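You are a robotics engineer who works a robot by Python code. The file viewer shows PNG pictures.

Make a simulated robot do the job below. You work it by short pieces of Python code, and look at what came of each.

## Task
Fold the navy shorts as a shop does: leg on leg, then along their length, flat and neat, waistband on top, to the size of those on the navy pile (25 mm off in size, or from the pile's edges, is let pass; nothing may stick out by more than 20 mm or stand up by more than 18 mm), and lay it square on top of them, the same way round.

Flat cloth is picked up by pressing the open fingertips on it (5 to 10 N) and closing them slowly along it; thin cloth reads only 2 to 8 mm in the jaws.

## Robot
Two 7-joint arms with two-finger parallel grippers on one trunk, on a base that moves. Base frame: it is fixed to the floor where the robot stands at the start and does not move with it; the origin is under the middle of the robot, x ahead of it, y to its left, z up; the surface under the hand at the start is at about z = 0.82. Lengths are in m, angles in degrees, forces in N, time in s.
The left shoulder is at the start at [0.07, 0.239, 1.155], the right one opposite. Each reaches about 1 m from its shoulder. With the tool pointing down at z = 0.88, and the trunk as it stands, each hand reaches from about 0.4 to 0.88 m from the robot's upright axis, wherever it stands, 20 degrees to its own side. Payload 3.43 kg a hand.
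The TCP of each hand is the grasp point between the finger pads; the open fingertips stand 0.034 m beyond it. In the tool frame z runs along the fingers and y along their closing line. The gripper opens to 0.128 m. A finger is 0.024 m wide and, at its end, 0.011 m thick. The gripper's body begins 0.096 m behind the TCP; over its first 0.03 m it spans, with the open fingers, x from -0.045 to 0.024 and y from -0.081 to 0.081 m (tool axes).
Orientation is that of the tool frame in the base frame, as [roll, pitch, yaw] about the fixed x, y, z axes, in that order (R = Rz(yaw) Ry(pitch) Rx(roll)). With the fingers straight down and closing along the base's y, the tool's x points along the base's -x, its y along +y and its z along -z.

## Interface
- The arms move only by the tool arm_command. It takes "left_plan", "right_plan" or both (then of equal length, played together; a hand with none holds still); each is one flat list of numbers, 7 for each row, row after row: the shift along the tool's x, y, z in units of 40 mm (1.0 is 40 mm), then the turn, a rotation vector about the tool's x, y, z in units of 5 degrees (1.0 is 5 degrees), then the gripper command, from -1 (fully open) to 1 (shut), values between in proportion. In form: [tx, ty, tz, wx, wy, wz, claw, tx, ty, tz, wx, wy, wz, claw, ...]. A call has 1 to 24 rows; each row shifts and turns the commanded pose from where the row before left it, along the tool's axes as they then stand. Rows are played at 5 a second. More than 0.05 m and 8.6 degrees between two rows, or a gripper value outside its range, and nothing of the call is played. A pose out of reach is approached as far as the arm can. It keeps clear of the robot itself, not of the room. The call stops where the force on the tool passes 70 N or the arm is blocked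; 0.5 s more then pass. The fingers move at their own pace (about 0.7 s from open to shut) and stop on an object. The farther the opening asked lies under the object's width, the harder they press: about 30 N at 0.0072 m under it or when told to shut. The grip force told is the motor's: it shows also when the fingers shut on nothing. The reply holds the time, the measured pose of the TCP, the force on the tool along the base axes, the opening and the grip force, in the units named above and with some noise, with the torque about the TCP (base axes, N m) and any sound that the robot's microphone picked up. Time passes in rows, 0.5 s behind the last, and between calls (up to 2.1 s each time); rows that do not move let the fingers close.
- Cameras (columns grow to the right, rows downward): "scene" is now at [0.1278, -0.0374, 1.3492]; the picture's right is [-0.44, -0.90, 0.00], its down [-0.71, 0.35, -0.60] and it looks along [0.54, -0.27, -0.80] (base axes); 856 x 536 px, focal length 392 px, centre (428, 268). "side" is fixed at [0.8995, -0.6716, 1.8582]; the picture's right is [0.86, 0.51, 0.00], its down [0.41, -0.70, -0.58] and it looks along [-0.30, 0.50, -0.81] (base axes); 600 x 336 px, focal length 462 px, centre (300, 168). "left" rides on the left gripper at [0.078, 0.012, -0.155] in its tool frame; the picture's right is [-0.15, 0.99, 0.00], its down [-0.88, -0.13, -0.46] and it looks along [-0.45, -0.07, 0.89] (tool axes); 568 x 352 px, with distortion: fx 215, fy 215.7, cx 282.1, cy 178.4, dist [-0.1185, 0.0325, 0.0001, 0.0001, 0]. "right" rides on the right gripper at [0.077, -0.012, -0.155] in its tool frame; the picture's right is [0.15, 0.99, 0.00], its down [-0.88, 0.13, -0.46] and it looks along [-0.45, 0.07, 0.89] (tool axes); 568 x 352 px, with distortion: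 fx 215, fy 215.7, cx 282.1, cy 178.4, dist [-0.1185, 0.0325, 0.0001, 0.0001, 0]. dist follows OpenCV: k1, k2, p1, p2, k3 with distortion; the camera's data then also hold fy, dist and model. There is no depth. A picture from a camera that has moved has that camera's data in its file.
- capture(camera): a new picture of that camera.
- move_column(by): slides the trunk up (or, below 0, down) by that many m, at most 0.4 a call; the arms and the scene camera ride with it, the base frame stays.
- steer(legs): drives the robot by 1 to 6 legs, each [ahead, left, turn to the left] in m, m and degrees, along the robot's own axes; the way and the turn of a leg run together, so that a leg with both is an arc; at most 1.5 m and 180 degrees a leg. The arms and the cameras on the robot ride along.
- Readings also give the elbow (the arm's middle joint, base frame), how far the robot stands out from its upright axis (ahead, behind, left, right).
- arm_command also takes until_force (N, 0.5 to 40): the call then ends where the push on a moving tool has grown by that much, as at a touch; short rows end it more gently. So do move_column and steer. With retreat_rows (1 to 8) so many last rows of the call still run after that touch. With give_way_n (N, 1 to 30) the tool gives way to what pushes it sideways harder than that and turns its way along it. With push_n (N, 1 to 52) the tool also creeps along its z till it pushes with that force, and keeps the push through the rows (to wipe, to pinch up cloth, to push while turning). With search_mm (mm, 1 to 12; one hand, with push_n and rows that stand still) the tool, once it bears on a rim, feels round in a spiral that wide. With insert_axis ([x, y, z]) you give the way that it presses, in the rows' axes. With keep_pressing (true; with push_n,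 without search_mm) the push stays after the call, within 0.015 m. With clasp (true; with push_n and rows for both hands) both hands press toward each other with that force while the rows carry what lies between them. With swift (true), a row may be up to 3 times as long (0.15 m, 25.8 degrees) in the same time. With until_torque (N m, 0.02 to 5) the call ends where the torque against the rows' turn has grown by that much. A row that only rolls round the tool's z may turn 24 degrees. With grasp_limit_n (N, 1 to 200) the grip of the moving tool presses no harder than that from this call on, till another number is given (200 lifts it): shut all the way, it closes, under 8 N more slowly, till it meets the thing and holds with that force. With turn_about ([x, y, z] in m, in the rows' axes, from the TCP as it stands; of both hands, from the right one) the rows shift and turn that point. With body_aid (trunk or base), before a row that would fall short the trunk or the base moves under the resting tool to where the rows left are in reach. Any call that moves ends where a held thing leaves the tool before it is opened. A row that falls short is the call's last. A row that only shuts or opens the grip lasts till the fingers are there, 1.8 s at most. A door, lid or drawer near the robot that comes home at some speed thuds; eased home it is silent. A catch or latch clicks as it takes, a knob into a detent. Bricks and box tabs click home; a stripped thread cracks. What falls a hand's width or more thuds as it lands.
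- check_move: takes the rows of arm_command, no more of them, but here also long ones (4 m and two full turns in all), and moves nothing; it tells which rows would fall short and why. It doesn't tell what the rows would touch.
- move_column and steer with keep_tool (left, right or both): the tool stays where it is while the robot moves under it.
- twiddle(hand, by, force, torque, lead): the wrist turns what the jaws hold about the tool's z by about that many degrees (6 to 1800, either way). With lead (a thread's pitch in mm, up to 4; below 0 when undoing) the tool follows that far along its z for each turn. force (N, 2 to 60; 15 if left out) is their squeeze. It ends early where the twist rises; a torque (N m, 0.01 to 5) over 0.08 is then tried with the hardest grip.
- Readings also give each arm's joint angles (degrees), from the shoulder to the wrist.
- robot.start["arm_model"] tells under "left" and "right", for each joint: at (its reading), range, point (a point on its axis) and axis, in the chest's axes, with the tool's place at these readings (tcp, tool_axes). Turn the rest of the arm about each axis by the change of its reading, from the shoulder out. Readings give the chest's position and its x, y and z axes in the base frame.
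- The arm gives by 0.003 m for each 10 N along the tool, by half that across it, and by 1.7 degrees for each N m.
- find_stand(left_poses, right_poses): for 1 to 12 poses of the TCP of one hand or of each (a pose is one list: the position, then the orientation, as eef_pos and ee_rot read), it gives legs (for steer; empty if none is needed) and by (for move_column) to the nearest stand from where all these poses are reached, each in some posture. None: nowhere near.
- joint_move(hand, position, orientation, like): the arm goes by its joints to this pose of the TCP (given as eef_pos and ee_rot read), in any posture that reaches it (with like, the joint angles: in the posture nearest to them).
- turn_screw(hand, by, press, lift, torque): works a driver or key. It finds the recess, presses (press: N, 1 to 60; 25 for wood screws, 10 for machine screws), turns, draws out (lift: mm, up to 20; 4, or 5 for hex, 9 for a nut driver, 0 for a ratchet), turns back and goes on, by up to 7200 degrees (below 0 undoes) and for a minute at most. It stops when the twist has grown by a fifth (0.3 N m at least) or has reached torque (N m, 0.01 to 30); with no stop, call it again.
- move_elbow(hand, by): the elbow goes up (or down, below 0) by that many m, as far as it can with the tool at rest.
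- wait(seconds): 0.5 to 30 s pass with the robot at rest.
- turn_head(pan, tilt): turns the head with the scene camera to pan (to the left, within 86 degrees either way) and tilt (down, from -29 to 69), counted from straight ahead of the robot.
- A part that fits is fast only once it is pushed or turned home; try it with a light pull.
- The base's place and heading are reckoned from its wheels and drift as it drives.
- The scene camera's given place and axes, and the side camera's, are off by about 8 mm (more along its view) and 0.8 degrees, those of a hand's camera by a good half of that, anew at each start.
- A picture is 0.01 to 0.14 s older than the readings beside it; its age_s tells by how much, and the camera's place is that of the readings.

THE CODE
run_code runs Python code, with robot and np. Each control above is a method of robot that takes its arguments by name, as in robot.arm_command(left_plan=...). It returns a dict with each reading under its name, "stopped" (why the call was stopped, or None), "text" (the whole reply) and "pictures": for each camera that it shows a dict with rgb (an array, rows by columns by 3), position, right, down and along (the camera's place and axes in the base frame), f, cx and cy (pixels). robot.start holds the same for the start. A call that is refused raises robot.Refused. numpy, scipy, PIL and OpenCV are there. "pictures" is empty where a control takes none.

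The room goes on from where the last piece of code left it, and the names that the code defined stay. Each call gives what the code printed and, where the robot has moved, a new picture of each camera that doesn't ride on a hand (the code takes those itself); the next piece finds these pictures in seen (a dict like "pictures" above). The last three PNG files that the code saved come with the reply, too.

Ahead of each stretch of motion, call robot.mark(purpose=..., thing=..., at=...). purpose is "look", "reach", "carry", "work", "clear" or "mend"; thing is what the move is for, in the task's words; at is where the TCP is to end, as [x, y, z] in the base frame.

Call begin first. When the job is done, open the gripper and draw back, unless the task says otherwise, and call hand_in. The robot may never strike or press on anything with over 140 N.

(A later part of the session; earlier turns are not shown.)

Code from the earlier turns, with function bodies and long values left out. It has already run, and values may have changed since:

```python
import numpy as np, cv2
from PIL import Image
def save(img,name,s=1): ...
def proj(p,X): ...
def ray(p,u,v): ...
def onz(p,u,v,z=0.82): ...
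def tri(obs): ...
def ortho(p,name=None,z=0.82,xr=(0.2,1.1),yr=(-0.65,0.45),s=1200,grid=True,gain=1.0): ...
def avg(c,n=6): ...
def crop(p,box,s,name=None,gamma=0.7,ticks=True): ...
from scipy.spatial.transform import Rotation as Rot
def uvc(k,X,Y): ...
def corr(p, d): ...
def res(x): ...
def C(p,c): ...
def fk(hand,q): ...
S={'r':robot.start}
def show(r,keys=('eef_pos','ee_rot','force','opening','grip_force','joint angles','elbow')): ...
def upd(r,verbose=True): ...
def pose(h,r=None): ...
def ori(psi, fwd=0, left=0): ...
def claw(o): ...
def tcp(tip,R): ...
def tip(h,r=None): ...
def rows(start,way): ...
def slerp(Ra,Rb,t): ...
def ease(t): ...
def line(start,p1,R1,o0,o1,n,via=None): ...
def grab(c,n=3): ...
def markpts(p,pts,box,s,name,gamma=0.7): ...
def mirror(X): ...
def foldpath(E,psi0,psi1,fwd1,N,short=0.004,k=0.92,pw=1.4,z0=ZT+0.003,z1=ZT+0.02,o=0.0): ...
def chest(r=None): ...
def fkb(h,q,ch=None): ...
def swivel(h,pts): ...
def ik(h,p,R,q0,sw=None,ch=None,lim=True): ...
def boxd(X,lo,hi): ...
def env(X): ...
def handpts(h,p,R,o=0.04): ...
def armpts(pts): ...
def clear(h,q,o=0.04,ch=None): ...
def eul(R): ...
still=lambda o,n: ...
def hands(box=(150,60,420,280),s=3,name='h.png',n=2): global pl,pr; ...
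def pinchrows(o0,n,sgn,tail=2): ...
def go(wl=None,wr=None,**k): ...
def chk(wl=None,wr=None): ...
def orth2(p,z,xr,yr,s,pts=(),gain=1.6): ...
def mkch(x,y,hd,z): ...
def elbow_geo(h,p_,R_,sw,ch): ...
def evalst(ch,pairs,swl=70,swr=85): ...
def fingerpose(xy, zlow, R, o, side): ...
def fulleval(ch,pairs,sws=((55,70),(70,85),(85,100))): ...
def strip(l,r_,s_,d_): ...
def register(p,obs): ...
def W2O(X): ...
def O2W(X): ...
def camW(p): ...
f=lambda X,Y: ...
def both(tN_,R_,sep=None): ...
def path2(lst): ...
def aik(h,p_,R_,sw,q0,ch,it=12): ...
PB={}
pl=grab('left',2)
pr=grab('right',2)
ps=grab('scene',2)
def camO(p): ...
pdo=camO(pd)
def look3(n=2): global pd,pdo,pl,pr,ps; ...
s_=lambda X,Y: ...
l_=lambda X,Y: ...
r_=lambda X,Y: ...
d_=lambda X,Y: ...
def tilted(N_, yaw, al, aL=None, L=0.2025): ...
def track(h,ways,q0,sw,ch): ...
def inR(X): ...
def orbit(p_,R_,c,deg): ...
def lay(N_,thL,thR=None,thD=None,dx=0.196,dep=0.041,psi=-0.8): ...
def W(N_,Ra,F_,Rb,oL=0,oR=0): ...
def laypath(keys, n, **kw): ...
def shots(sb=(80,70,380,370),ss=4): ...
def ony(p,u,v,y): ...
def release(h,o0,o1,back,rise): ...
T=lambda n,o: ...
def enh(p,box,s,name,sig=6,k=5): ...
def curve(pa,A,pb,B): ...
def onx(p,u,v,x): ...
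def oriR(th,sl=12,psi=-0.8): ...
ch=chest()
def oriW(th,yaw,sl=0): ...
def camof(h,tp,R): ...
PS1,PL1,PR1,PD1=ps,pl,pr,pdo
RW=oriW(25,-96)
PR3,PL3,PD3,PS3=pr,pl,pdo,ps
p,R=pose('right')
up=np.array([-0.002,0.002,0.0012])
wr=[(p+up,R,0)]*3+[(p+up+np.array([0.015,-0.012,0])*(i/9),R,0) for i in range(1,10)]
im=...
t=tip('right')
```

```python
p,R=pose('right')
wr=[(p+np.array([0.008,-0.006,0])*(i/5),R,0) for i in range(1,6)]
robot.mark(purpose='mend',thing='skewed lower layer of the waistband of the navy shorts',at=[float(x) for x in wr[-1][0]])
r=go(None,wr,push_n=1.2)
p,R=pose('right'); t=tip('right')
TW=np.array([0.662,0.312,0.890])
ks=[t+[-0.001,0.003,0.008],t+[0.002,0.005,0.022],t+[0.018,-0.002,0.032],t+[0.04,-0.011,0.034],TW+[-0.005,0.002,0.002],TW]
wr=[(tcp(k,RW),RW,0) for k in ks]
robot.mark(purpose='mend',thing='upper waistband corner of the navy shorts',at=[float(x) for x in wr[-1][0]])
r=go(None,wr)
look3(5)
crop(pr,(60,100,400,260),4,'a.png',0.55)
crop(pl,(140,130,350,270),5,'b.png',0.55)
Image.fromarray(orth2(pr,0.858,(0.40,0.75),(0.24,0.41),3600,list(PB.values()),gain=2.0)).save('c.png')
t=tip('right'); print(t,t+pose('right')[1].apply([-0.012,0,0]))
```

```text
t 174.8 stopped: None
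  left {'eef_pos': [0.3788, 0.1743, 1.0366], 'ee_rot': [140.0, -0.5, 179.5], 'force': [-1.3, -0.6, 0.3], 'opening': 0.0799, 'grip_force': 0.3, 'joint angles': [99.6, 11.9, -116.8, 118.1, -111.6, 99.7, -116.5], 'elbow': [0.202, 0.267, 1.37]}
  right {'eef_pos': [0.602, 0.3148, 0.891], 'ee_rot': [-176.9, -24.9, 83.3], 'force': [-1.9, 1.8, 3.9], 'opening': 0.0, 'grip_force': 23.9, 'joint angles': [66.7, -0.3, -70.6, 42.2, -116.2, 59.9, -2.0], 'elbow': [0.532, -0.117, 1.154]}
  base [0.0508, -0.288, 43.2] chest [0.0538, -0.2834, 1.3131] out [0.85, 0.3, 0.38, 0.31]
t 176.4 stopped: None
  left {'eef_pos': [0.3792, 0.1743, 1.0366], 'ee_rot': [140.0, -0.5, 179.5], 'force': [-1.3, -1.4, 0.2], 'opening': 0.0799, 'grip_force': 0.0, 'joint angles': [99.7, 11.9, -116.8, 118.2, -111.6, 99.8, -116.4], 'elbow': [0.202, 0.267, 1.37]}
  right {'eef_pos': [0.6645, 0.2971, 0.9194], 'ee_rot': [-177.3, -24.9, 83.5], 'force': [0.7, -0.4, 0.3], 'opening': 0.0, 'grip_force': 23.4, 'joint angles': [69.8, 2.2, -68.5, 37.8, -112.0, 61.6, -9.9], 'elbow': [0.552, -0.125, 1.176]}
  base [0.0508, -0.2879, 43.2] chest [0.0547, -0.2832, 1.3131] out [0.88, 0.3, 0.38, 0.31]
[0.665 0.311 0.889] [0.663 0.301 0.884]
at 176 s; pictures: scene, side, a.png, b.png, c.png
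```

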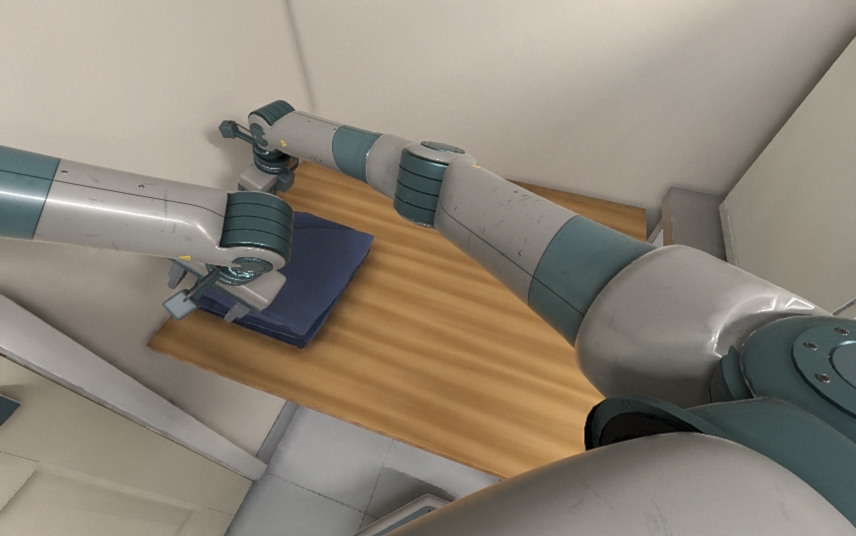

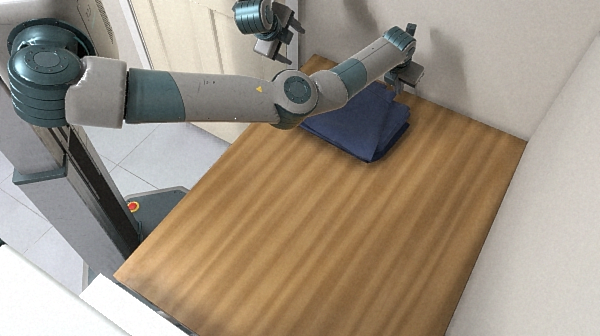

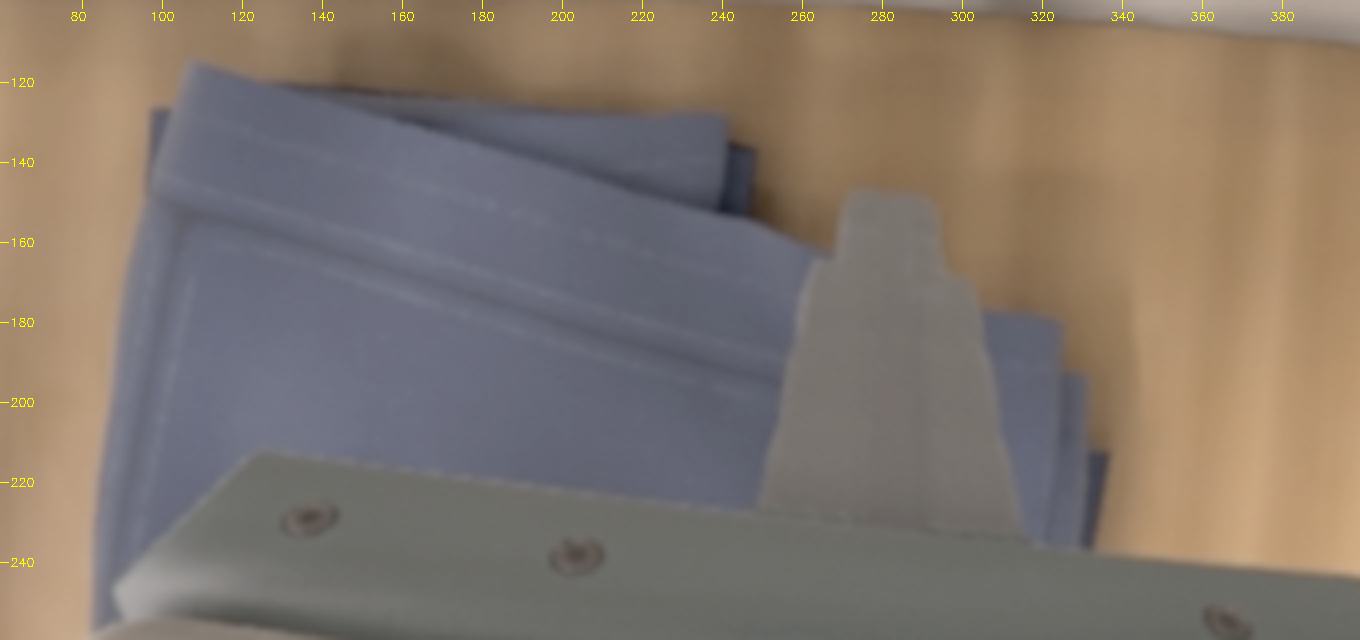

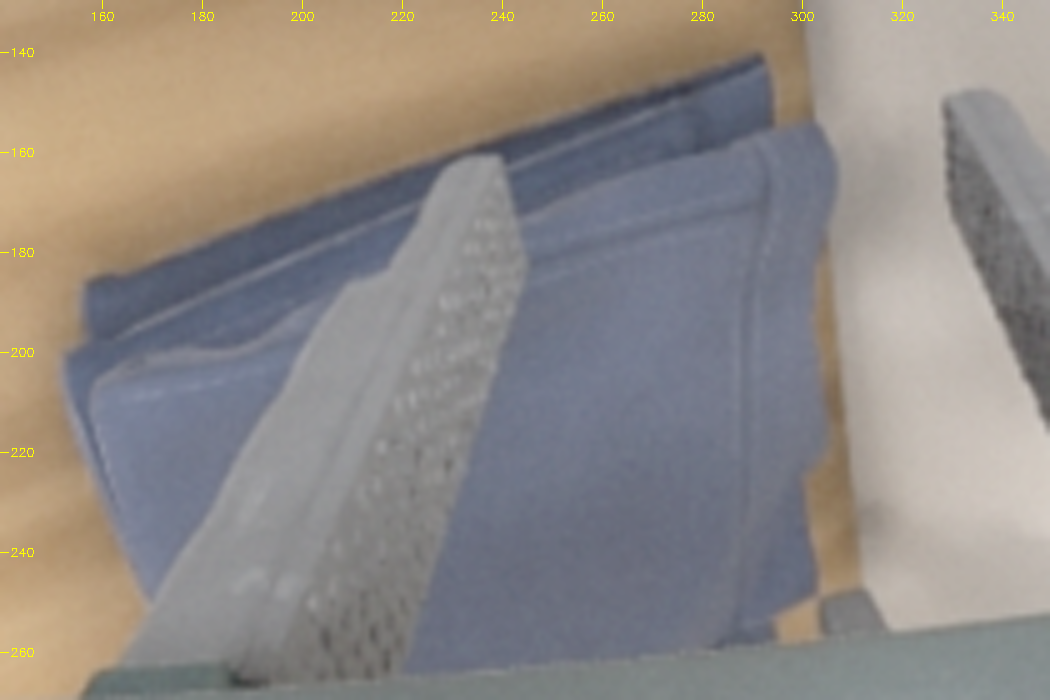

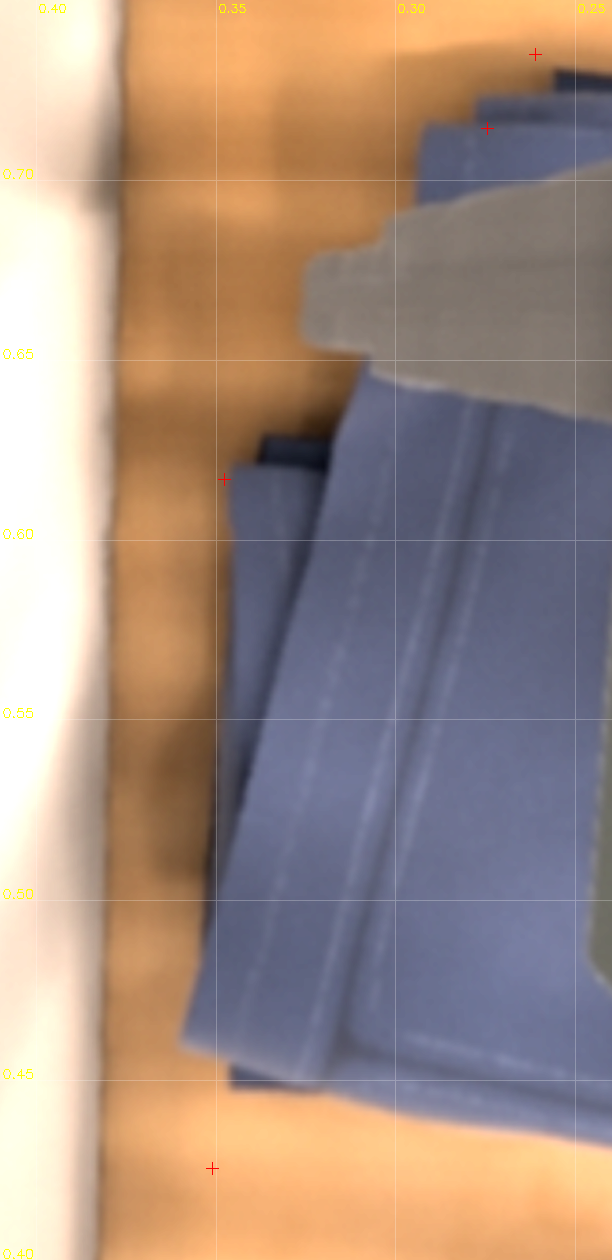

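```python
PR4,PL4=pr,pl
RW2=oriW(25,-100)
ks=[(0.659,0.312,0.880),(0.656,0.314,0.872),(0.655,0.3155,0.864),(0.655,0.316,0.859),(0.655,0.316,0.855),(0.655,0.316,0.851)]
wr=[(tcp(np.array(k),RW2),RW2,0) for k in ks]
robot.mark(purpose='mend',thing='upper waistband corner of the navy shorts',at=[float(x) for x in wr[-1][0]])
r=go(None,wr,until_force=3)
look3(3)
crop(pr,(60,100,400,260),4,'a.png',0.55)
crop(pl,(240,180,350,270),8,'b.png',0.55)
t=tip('right'); print(t,t+pose('right')[1].apply([-0.012,0,0]))
```

```text
t 178.6 stopped: stopped in row 6 (right hand): the force on the tool changed by as much as was asked; the commanded pose now lies on the row's line, as far along as the tool got
  left {'eef_pos': [0.3792, 0.1744, 1.0363], 'ee_rot': [140.0, -0.5, 179.5], 'force': [-1.2, -1.3, 0.2], 'opening': 0.0799, 'grip_force': 0.1, 'joint angles': [99.6, 11.9, -116.8, 118.1, -111.6, 99.8, -116.5], 'elbow': [0.202, 0.267, 1.37]}
  right {'eef_pos': [0.6556, 0.3017, 0.8911], 'ee_rot': [-175.5, -24.3, 79.1], 'force': [0.2, 0.2, 1.2], 'opening': 0.0, 'grip_force': 23.8, 'joint angles': [68.4, -0.5, -68.5, 32.7, -112.0, 59.0, -8.3], 'elbow': [0.535, -0.113, 1.167]}
  base [0.0508, -0.288, 43.2] chest [0.0546, -0.2833, 1.313] out [0.88, 0.3, 0.38, 0.31]
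[0.656 0.316 0.86 ] [0.654 0.305 0.855]
at 179 s; pictures: scene, side, a.png, b.png
```

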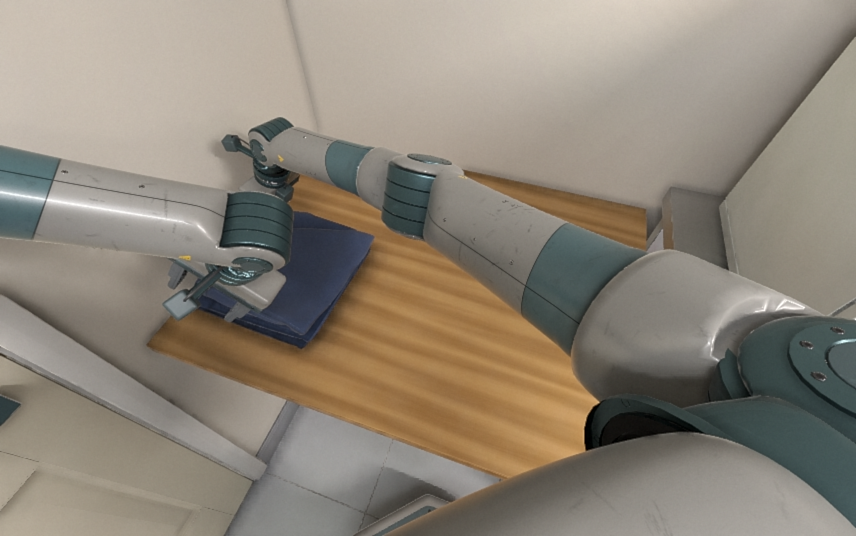

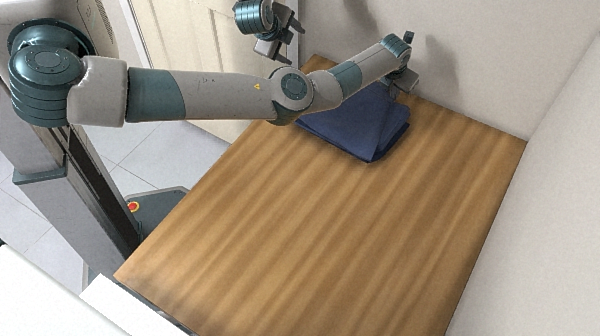

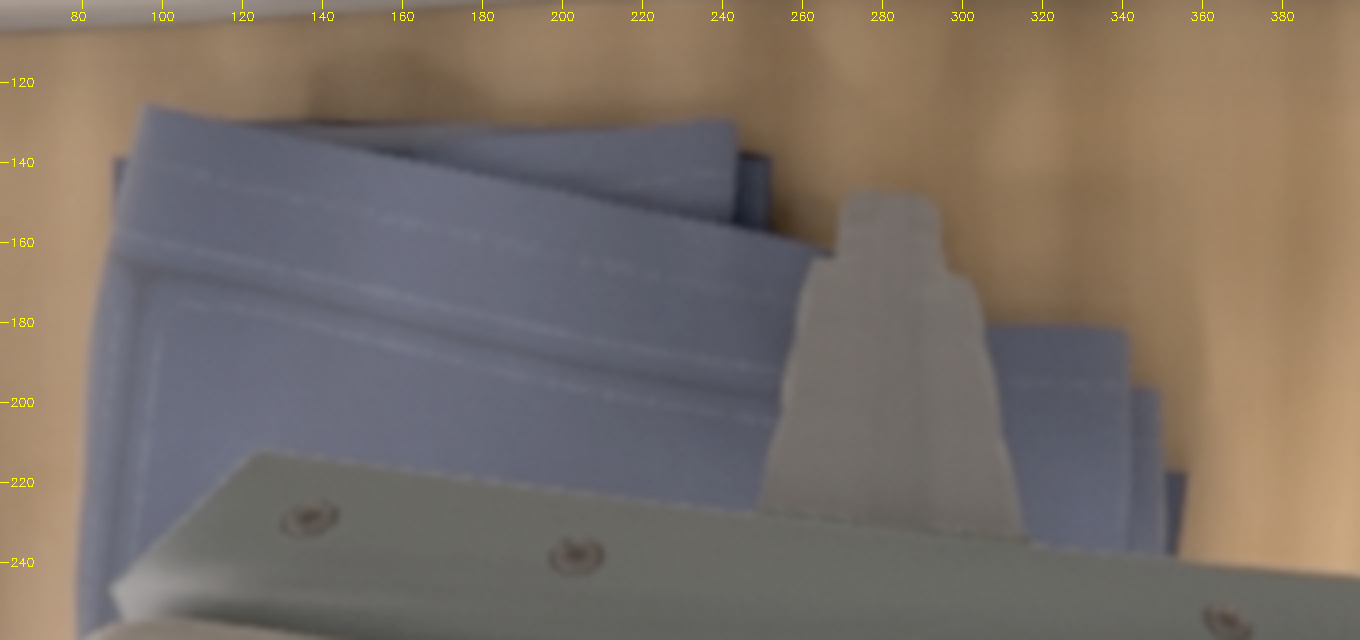

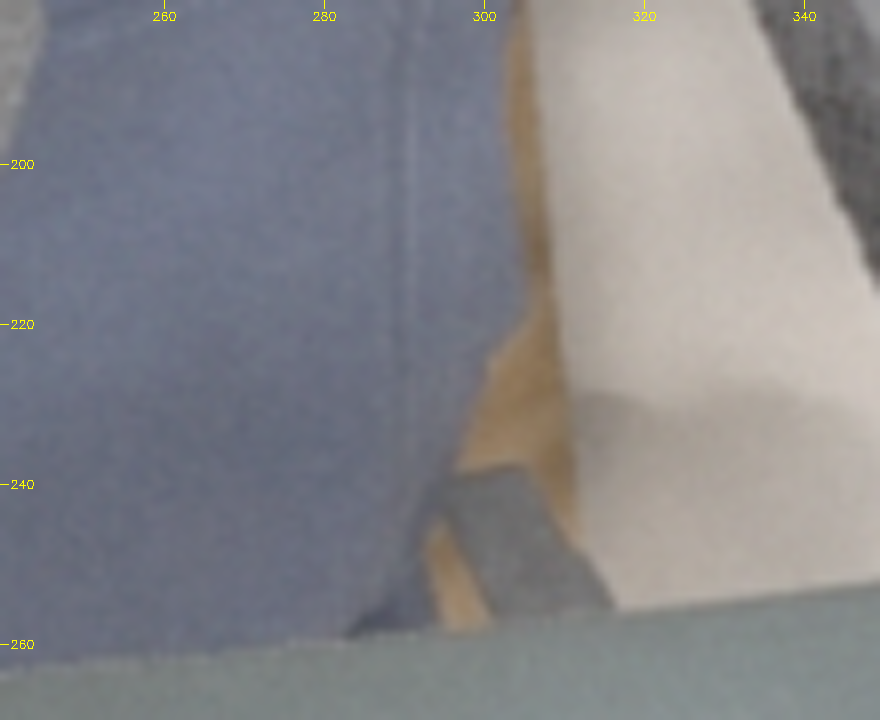

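```python
p,R=pose('right')
wr=[(p,R,0)]*2+[(p+np.array([-0.022,0.027,0])*(i/12),R,0) for i in range(1,13)]
print('wall',env(handpts('right',wr[-1][0],R.as_matrix(),0))['left'].min())
robot.mark(purpose='mend',thing='upper waistband corner of the navy shorts',at=[float(x) for x in wr[-1][0]])
r=go(None,wr,push_n=2.5)
look3(5)
crop(pr,(60,100,400,260),4,'a.png',0.55)
crop(pl,(140,130,350,270),5,'b.png',0.55)
Image.fromarray(orth2(pr,0.858,(0.40,0.75),(0.24,0.41),3600,list(PB.values()),gain=2.0)).save('c.png')
t=tip('right'); print(t,t+pose('right')[1].apply([-0.012,0,0]))
```

```text
wall 0.03145634219058013
t 181.8 stopped: None
  left {'eef_pos': [0.3788, 0.1747, 1.0365], 'ee_rot': [140.0, -0.5, 179.5], 'force': [-1.2, -1.0, 0.0], 'opening': 0.0799, 'grip_force': 0.1, 'joint angles': [99.7, 11.9, -116.8, 118.1, -111.6, 99.8, -116.4], 'elbow': [0.203, 0.267, 1.37]}
  right {'eef_pos': [0.6329, 0.3317, 0.886], 'ee_rot': [-175.4, -24.3, 79.1], 'force': [0.8, -0.4, 0.0], 'opening': 0.0, 'grip_force': 23.5, 'joint angles': [71.4, -12.0, -66.2, 11.1, -108.6, 54.8, -19.0], 'elbow': [0.472, -0.057, 1.195]}
  base [0.0508, -0.288, 43.2] chest [0.0541, -0.2827, 1.3131] out [0.88, 0.3, 0.38, 0.31]
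[0.633 0.346 0.855] [0.631 0.335 0.85 ]
at 182 s; pictures: scene, side, a.png, b.png, c.png
```

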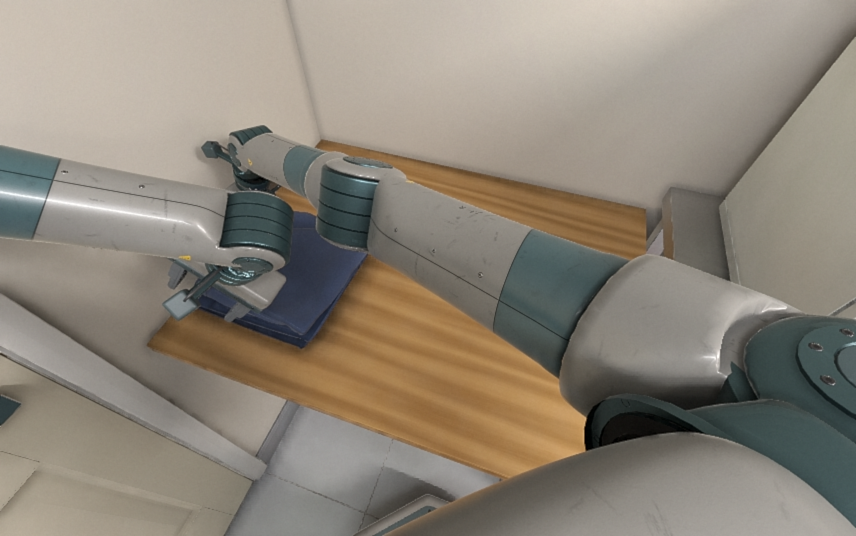

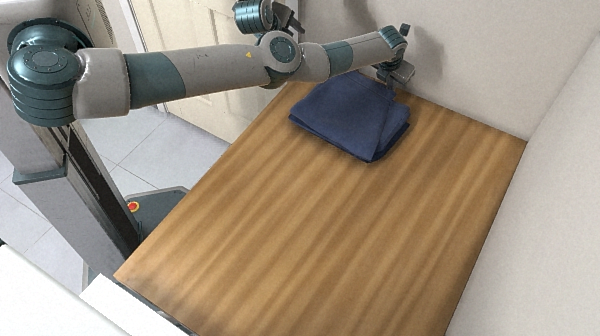

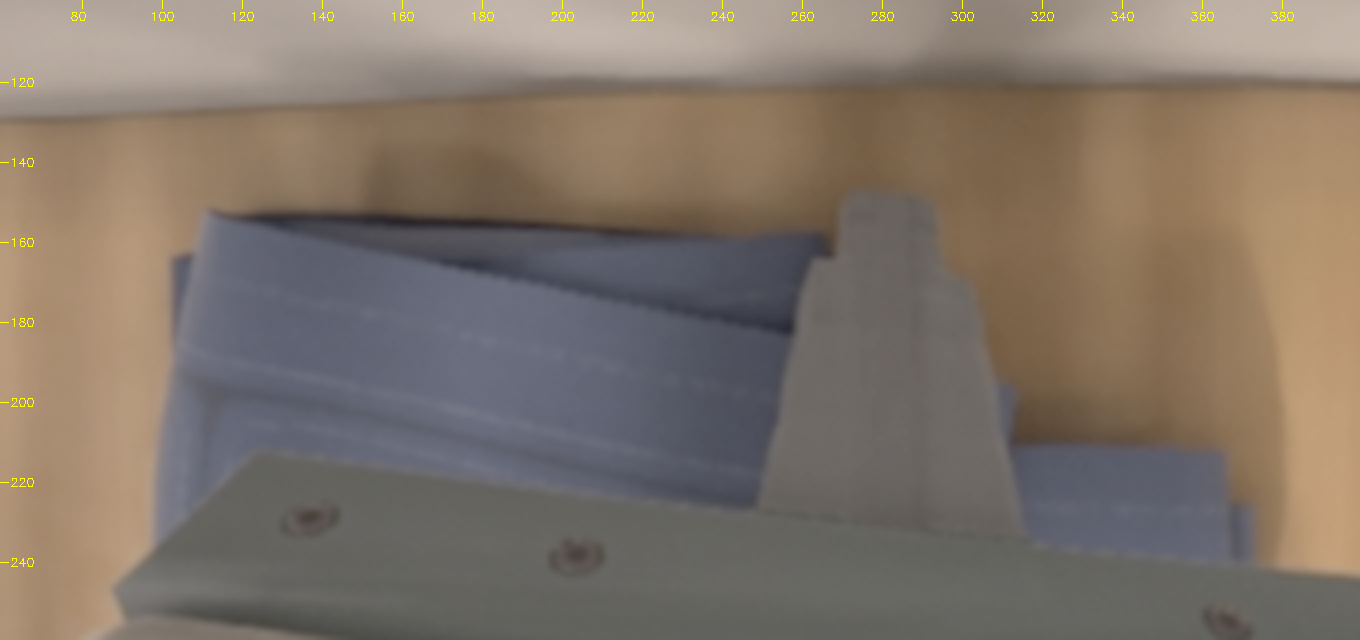

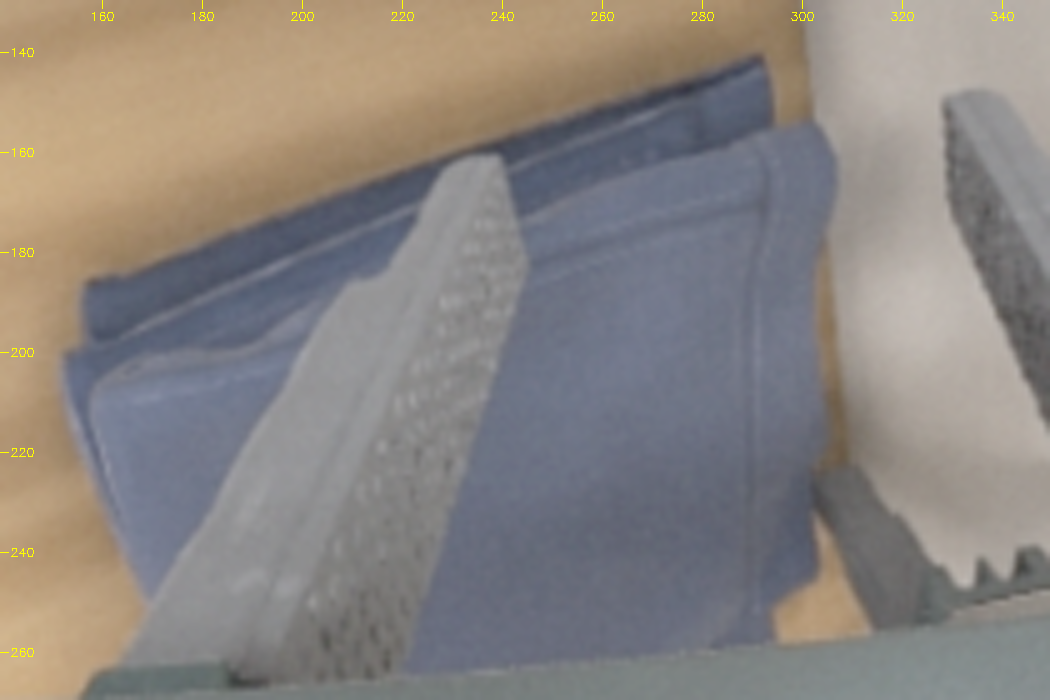

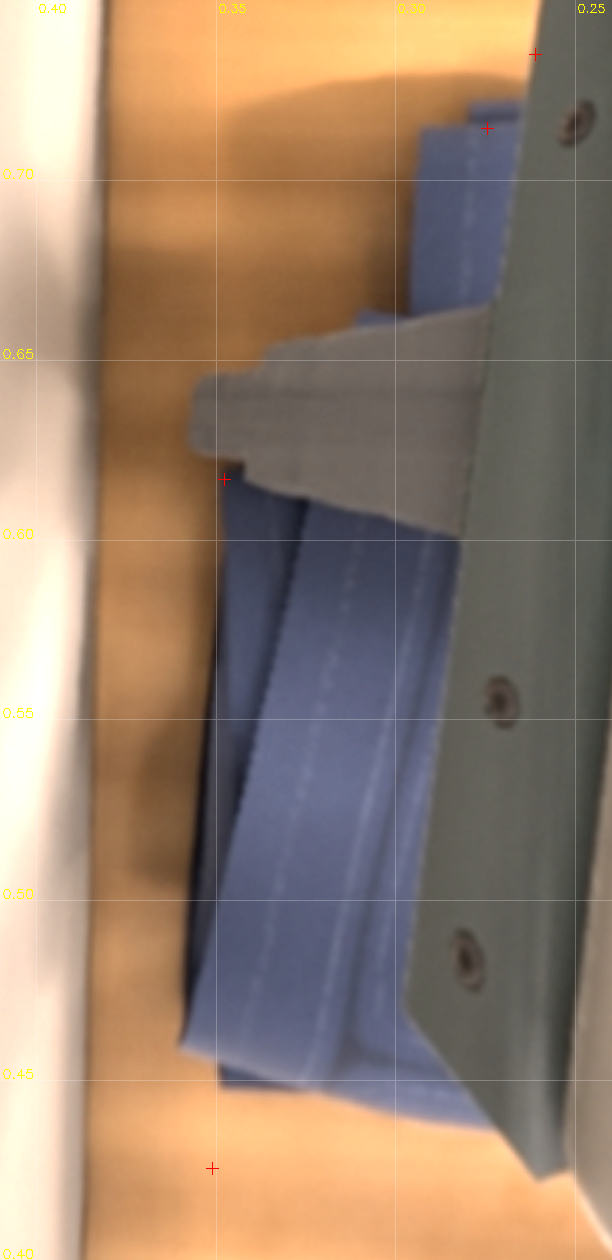

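```python
def oriT(th,az): return Rot.from_euler('z',az,degrees=True)*Rot.from_euler('x',th,degrees=True)*Rot.from_euler('z',-90,degrees=True)*ori(0)
print('old low edge',[np.round(np.array([0.656,0.316,0.86])+RW2.apply([-0.012,s*0.011,0]),4) for s in(-1,1)])
for nm,(u,v),z in [('top corner',(314,196),0.868),('top edge',(257,182.5),0.862),('inner corner',(265.5,158),0.855),('hem',(316,210),0.86)]: print(nm,np.round(onz(pr,u,v,z),4))
RT=oriT(28,-15)
TT=np.array([0.644,0.3155,0.861]); print('new low edge',[np.round(TT+RT.apply([-0.012,s*0.011,0]),4) for s in(-1,1)])
t=tip('right'); p,R=pose('right')
ks=[t+[0,0.0,0.012],t+[0.001,-0.003,0.027],t+[0.005,-0.014,0.035],TT+[0,0.003,0.028],TT+[0,-0.001,0.022]]
wr=[(tcp(k,slerp(R,RT,(i+1)/5)),slerp(R,RT,(i+1)/5),0) for i,k in enumerate(ks)]
dn=[(tcp(TT+[0,dy,dz],RT),RT,0) for dy,dz in((-0.001,0.014),(0,0.007),(0,0.002),(0,-0.002),(0,-0.006))]
q=np.array(S['r']['right_joint angles']); pts=fkb('right',q,ch)[2]; sw=swivel('right',pts); q[3]=35
for tp in (TT,TT+[-0.025,0.031,0]): 
    o=aik('right',tcp(tp,RT),RT,sw,q,ch,it=40); print(np.round(o[0]),round(o[1],4),o[2][3],o[2][5],'wall',env(handpts('right',tcp(tp,RT),RT.as_matrix(),0))['left'].min())
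if chk(None,wr+dn):
    robot.mark(purpose='mend',thing='upper waistband corner of the navy shorts',at=[float(x) for x in dn[-2][0]])
    r=go(None,wr); r=go(None,dn,until_force=3)
    look3(3)
    crop(pr,(60,100,400,260),4,'a.png',0.55)
    crop(pl,(240,180,350,270),8,'b.png',0.55)
    t=tip('right'); print(t,t+pose('right')[1].apply([-0.012,0,0]))
```

```text
old low edge [array([0.643, 0.307, 0.856]), array([0.665, 0.304, 0.854])]
top corner [0.663 0.312 0.868]
top edge [0.611 0.325 0.862]
inner corner [0.619 0.348 0.855]
hem [0.666 0.297 0.86 ]
new low edge [array([0.631, 0.308, 0.855]), array([0.652, 0.302, 0.855])]
[  64.    2.  -67.   46. -127.   59.    9.] 0.0 [ 0.543 -0.136  1.138] [0.611 0.193 1.099] wall 0.06542407171105286
[  66.   -4.  -69.   38. -126.   56.    8.] 0.0 [ 0.513 -0.102  1.151] [0.586 0.224 1.099] wall 0.03497407171105282
every row is in reach
t 184.1 stopped: None
  left {'eef_pos': [0.3793, 0.1743, 1.0365], 'ee_rot': [140.0, -0.5, 179.5], 'force': [-1.7, -1.0, 0.2], 'opening': 0.0799, 'grip_force': 0.2, 'joint angles': [99.6, 11.9, -116.8, 118.1, -111.6, 99.8, -116.4], 'elbow': [0.203, 0.267, 1.37]}
  right {'eef_pos': [0.6403, 0.2969, 0.9139], 'ee_rot': [-179.9, -28.3, 75.0], 'force': [1.0, 0.4, -0.1], 'opening': 0.0, 'grip_force': 23.9, 'joint angles': [67.6, 6.0, -74.1, 52.9, -122.8, 59.0, 15.1], 'elbow': [0.566, -0.149, 1.159]}
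  base [0.0508, -0.288, 43.2] chest [0.0547, -0.2833, 1.3136] out [0.86, 0.3, 0.38, 0.34]
t 186.1 stopped: stopped in row 5 (right hand): the force on the tool changed by as much as was asked; the commanded pose now lies on the row's line, as far along as the tool got
  left {'eef_pos': [0.3792, 0.1742, 1.0363], 'ee_rot': [140.0, -0.5, 179.5], 'force': [-1.3, -0.9, 0.0], 'opening': 0.0799, 'grip_force': 0.2, 'joint angles': [99.6, 11.9, -116.8, 118.1, -111.6, 99.7, -116.5], 'elbow': [0.203, 0.267, 1.37]}
  right {'eef_pos': [0.6397, 0.3, 0.8909], 'ee_rot': [179.8, -27.9, 75.1], 'force': [0.8, -0.7, 2.9], 'opening': 0.0, 'grip_force': 23.8, 'joint angles': [66.6, 4.0, -74.6, 48.5, -122.8, 56.8, 13.0], 'elbow': [0.554, -0.14, 1.151]}
  base [0.0508, -0.288, 43.2] chest [0.0544, -0.2836, 1.3136] out [0.86, 0.3, 0.38, 0.32]
[0.644 0.315 0.861] [0.641 0.305 0.855]
at 186 s; pictures: scene, side, a.png, b.png
```

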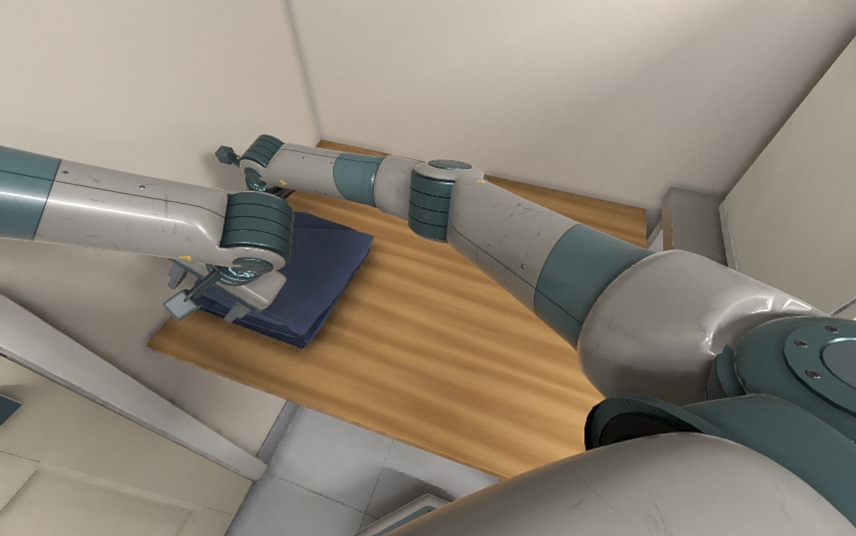

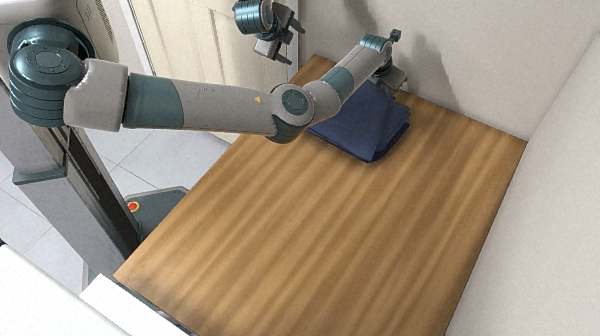

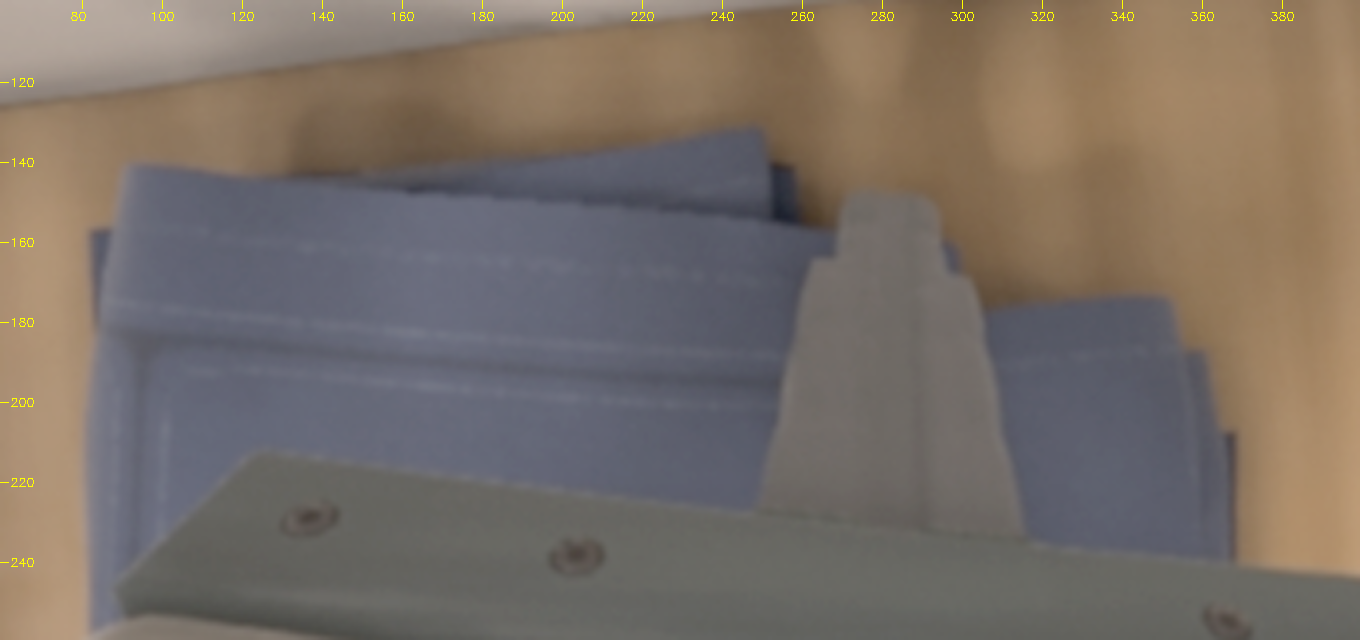

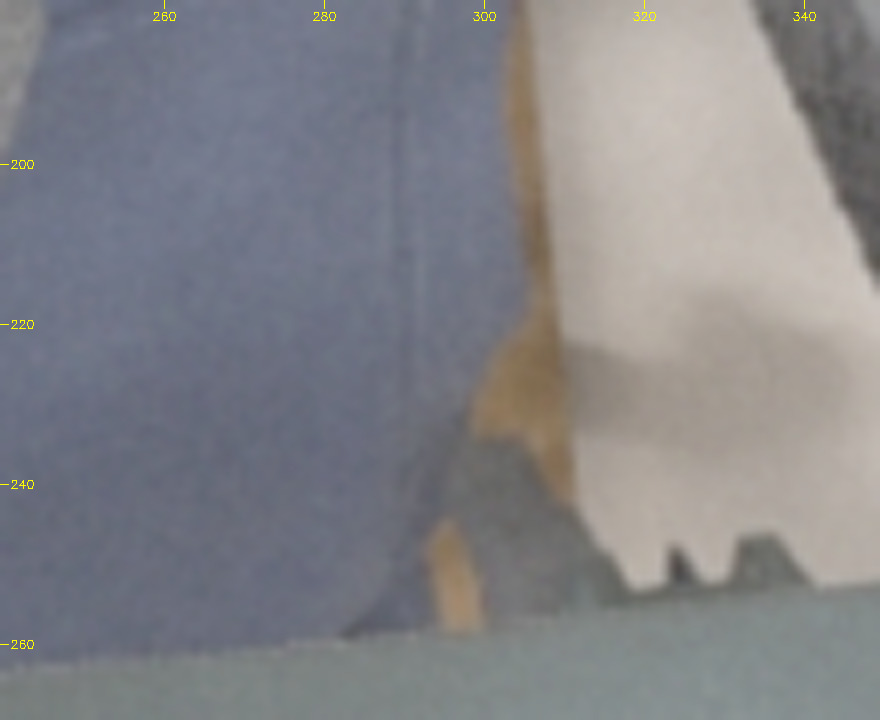

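```python
p,R=pose('right')
wr=[(p,R,0)]*2+[(p+np.array([-0.011,0.015,0])*(0.5*ease(i/8)+0.5*i/8),R,0) for i in range(1,9)]
robot.mark(purpose='mend',thing='upper waistband corner of the navy shorts',at=[float(x) for x in wr[-1][0]])
r=go(None,wr,push_n=3.5)
look3(5)
crop(pr,(60,100,400,260),4,'a.png',0.55)
crop(pl,(140,130,350,270),5,'b.png',0.55)
Image.fromarray(orth2(pr,0.858,(0.40,0.75),(0.24,0.41),3600,list(PB.values()),gain=2.0)).save('c.png')
t=tip('right'); print(t,t+pose('right')[1].apply([-0.012,0,0]))
```

```text
t 188.6 stopped: None
  left {'eef_pos': [0.3791, 0.1744, 1.0365], 'ee_rot': [140.0, -0.5, 179.5], 'force': [-0.8, -0.8, 0.0], 'opening': 0.0799, 'grip_force': 0.0, 'joint angles': [99.6, 11.9, -116.8, 118.1, -111.6, 99.8, -116.4], 'elbow': [0.203, 0.267, 1.37]}
  right {'eef_pos': [0.6287, 0.3155, 0.8908], 'ee_rot': [179.8, -27.8, 75.1], 'force': [1.0, -0.2, 0.8], 'opening': 0.0, 'grip_force': 23.4, 'joint angles': [67.1, 1.1, -74.6, 44.8, -122.6, 56.2, 12.4], 'elbow': [0.539, -0.124, 1.155]}
  base [0.0508, -0.2879, 43.2] chest [0.0544, -0.2832, 1.3136] out [0.86, 0.3, 0.38, 0.31]
[0.633 0.331 0.861] [0.63  0.321 0.855]
at 189 s; pictures: scene, side, a.png, b.png, c.png
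```

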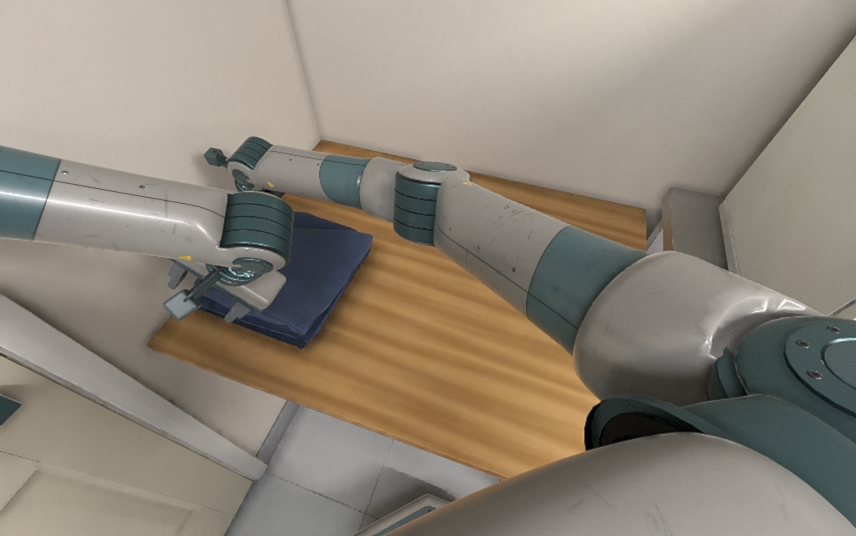

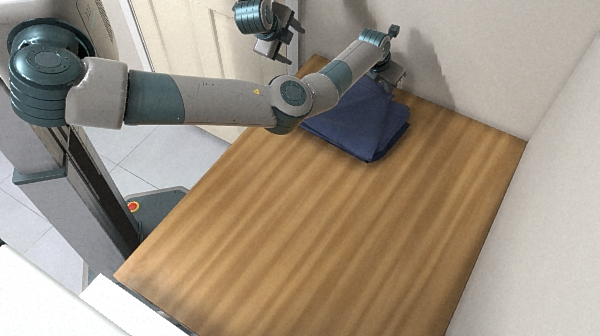

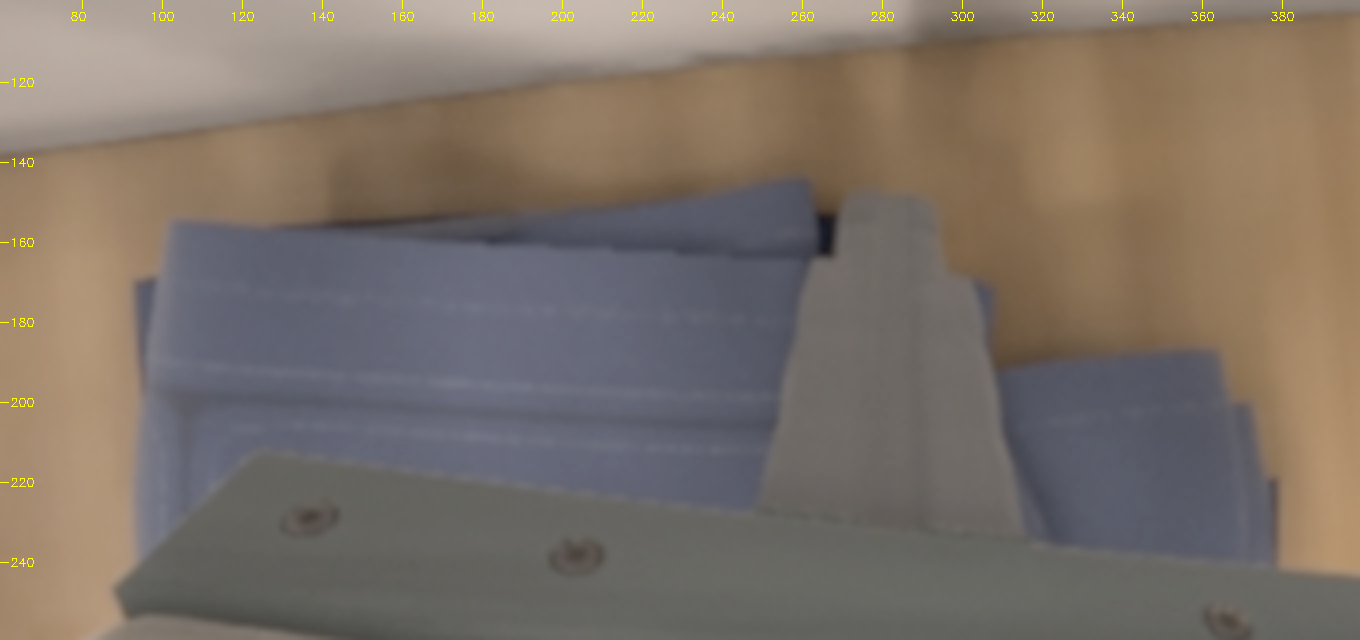

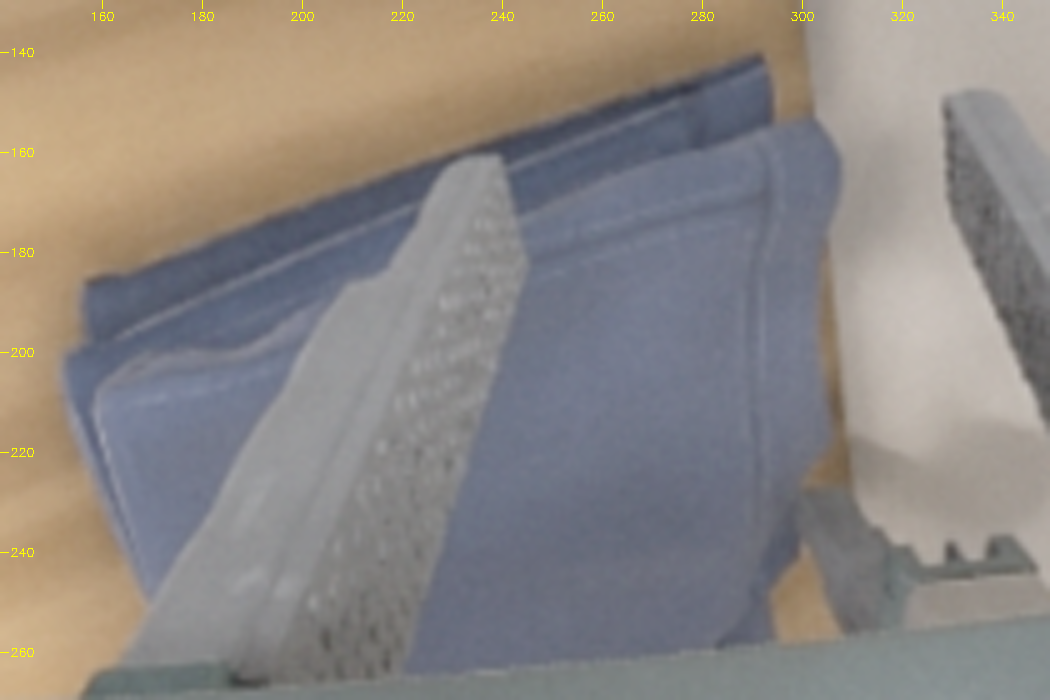

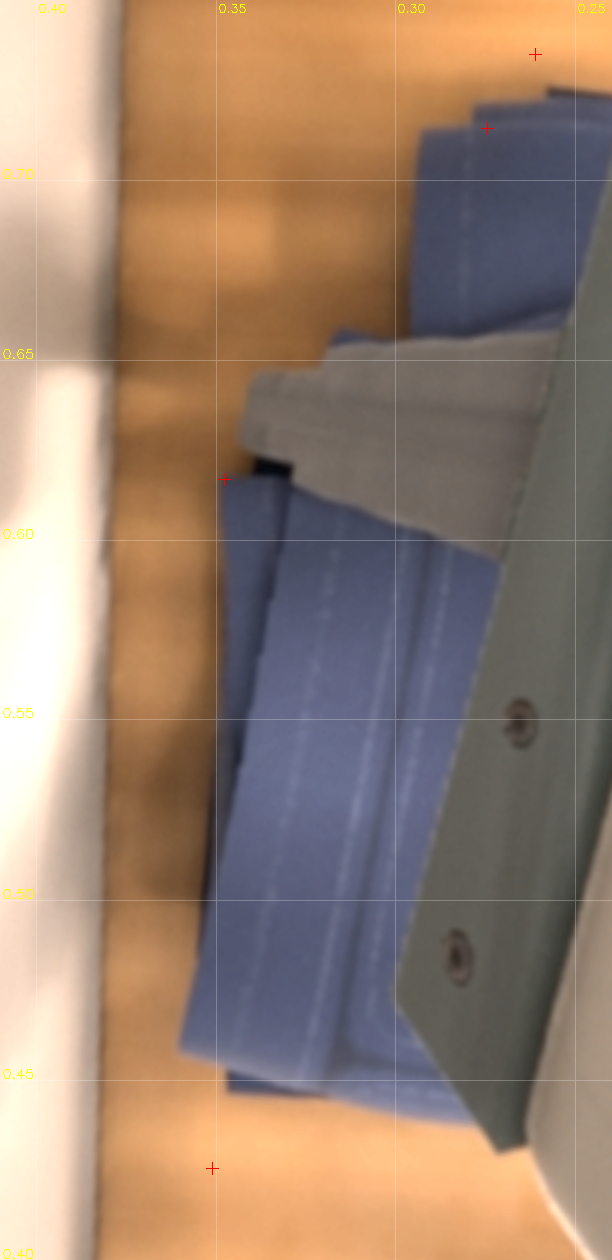

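```python
PR5,PL5=pr,pl
t=tip('right')
TT=np.array([0.574,0.3285,0.866])
ks=[t+[0,0.003,0.010],t+[-0.004,0.004,0.024],t+[-0.022,0.002,0.030],TT+[0.016,0,0.024],TT+[0.003,0,0.018],TT+[0,0,0.012]]
wr=[(tcp(k,RT),RT,0) for k in ks]
dn=[(tcp(TT+[0,0,dz],RT),RT,0) for dz in(0.006,0.002,-0.002,-0.006,-0.009)]
H=handpts('right',tcp(TT+[-0.03,0.008,0],RT),RT.as_matrix(),0); print('wall',env(H)['left'].min(),'xmin',H[:,0].min())
q=np.array(S['r']['right_joint angles']); pts=fkb('right',q,ch)[2]; sw=swivel('right',pts)
o=aik('right',tcp(TT+[-0.03,0.008,0],RT),RT,sw,q,ch,it=40); A=np.linspace(o[2][3],o[2][5],12)
pLh=pose('left'); HL=handpts('left',pLh[0],pLh[1].as_matrix(),0.08); print('forearm to left hand',np.linalg.norm(A[:,None]-HL[None],axis=2).min(),'hand to hand',np.linalg.norm(H[:,None]-HL[None],axis=2).min())
if chk(None,wr+dn):
    robot.mark(purpose='mend',thing='upper layer of the waistband of the navy shorts',at=[float(x) for x in dn[-2][0]])
    r=go(None,wr); r=go(None,dn,until_force=3)
    t=tip('right'); print(t,t+pose('right')[1].apply([-0.012,0,0]))
    PR6=grab('right',3)
    p,R=pose('right')
    wr=[(p,R,0)]*2+[(p+np.array([-0.012,0.003,0])*(0.5*ease(i/6)+0.5*i/6),R,0) for i in range(1,7)]
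    r=go(None,wr,push_n=4)
    look3(4)
    Image.fromarray(np.vstack([crop(PR6,(80,100,420,250),4,None,0.55),crop(pr,(80,100,420,250),4,None,0.55)])).save('a.png')
    crop(pl,(140,130,350,270),5,'b.png',0.55)
    Image.fromarray(np.hstack([orth2(x,0.858,(0.40,0.75),(0.24,0.41),3000,list(PB.values()),gain=2.0) for x in(PR6,pr)])).save('c.png')
    t=tip('right'); print(t,t+pose('right')[1].apply([-0.012,0,0]))
```

```text
wall 0.04662407171105287 xmin 0.4312963155568927
forearm to left hand 0.10143295541394877 hand to hand 0.04602016656961722
every row is in reach
t 190.3 stopped: None
  left {'eef_pos': [0.3792, 0.1745, 1.0365], 'ee_rot': [140.0, -0.5, 179.5], 'force': [-1.1, -0.8, -0.1], 'opening': 0.0799, 'grip_force': 0.0, 'joint angles': [99.6, 11.9, -116.8, 118.1, -111.6, 99.7, -116.5], 'elbow': [0.203, 0.267, 1.37]}
  right {'eef_pos': [0.5696, 0.3127, 0.9087], 'ee_rot': [180.0, -28.2, 75.0], 'force': [0.4, -0.2, 0.7], 'opening': 0.0, 'grip_force': 23.5, 'joint angles': [66.5, 3.1, -76.8, 58.9, -127.8, 61.3, 25.2], 'elbow': [0.548, -0.136, 1.15]}
  base [0.0508, -0.288, 43.2] chest [0.0544, -0.2831, 1.3136] out [0.82, 0.3, 0.38, 0.31]
t 191.9 stopped: stopped in row 5 (right hand): the force on the tool changed by as much as was asked; the commanded pose now lies on the row's line, as far along as the tool got
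  left {'eef_pos': [0.3794, 0.1746, 1.0361], 'ee_rot': [140.1, -0.5, 179.5], 'force': [-1.4, -1.0, 0.6], 'opening': 0.0799, 'grip_force': 0.1, 'joint angles': [99.6, 11.9, -116.8, 118.0, -111.6, 99.7, -116.5], 'elbow': [0.203, 0.267, 1.37]}
  right {'eef_pos': [0.5696, 0.3125, 0.8943], 'ee_rot': [-179.9, -28.2, 75.0], 'force': [0.8, -1.1, 2.6], 'opening': 0.0, 'grip_force': 23.4, 'joint angles': [65.6, 2.7, -77.1, 57.4, -128.1, 59.9, 24.5], 'elbow': [0.544, -0.135, 1.143]}
  base [0.0508, -0.288, 43.2] chest [0.0545, -0.2832, 1.3136] out [0.82, 0.3, 0.38, 0.31]
[0.574 0.328 0.864] [0.571 0.318 0.859]
t 193.9 stopped: None
  left {'eef_pos': [0.3792, 0.1741, 1.0365], 'ee_rot': [140.0, -0.5, 179.5], 'force': [-1.7, -1.2, 0.0], 'opening': 0.0799, 'grip_force': 0.1, 'joint angles': [99.6, 11.9, -116.8, 118.1, -111.6, 99.7, -116.5], 'elbow': [0.203, 0.267, 1.37]}
  right {'eef_pos': [0.5598, 0.3161, 0.8938], 'ee_rot': [179.9, -28.3, 74.9], 'force': [3.0, -0.4, 3.1], 'opening': 0.0, 'grip_force': 23.3, 'joint angles': [65.5, 1.8, -77.5, 57.4, -128.9, 60.1, 25.8], 'elbow': [0.539, -0.131, 1.142]}
  base [0.0508, -0.288, 43.2] chest [0.0543, -0.2837, 1.3137] out [0.81, 0.3, 0.38, 0.3]
[0.564 0.332 0.864] [0.561 0.321 0.858]
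at 194 s; pictures: scene, side, a.png, b.png, c.png
```

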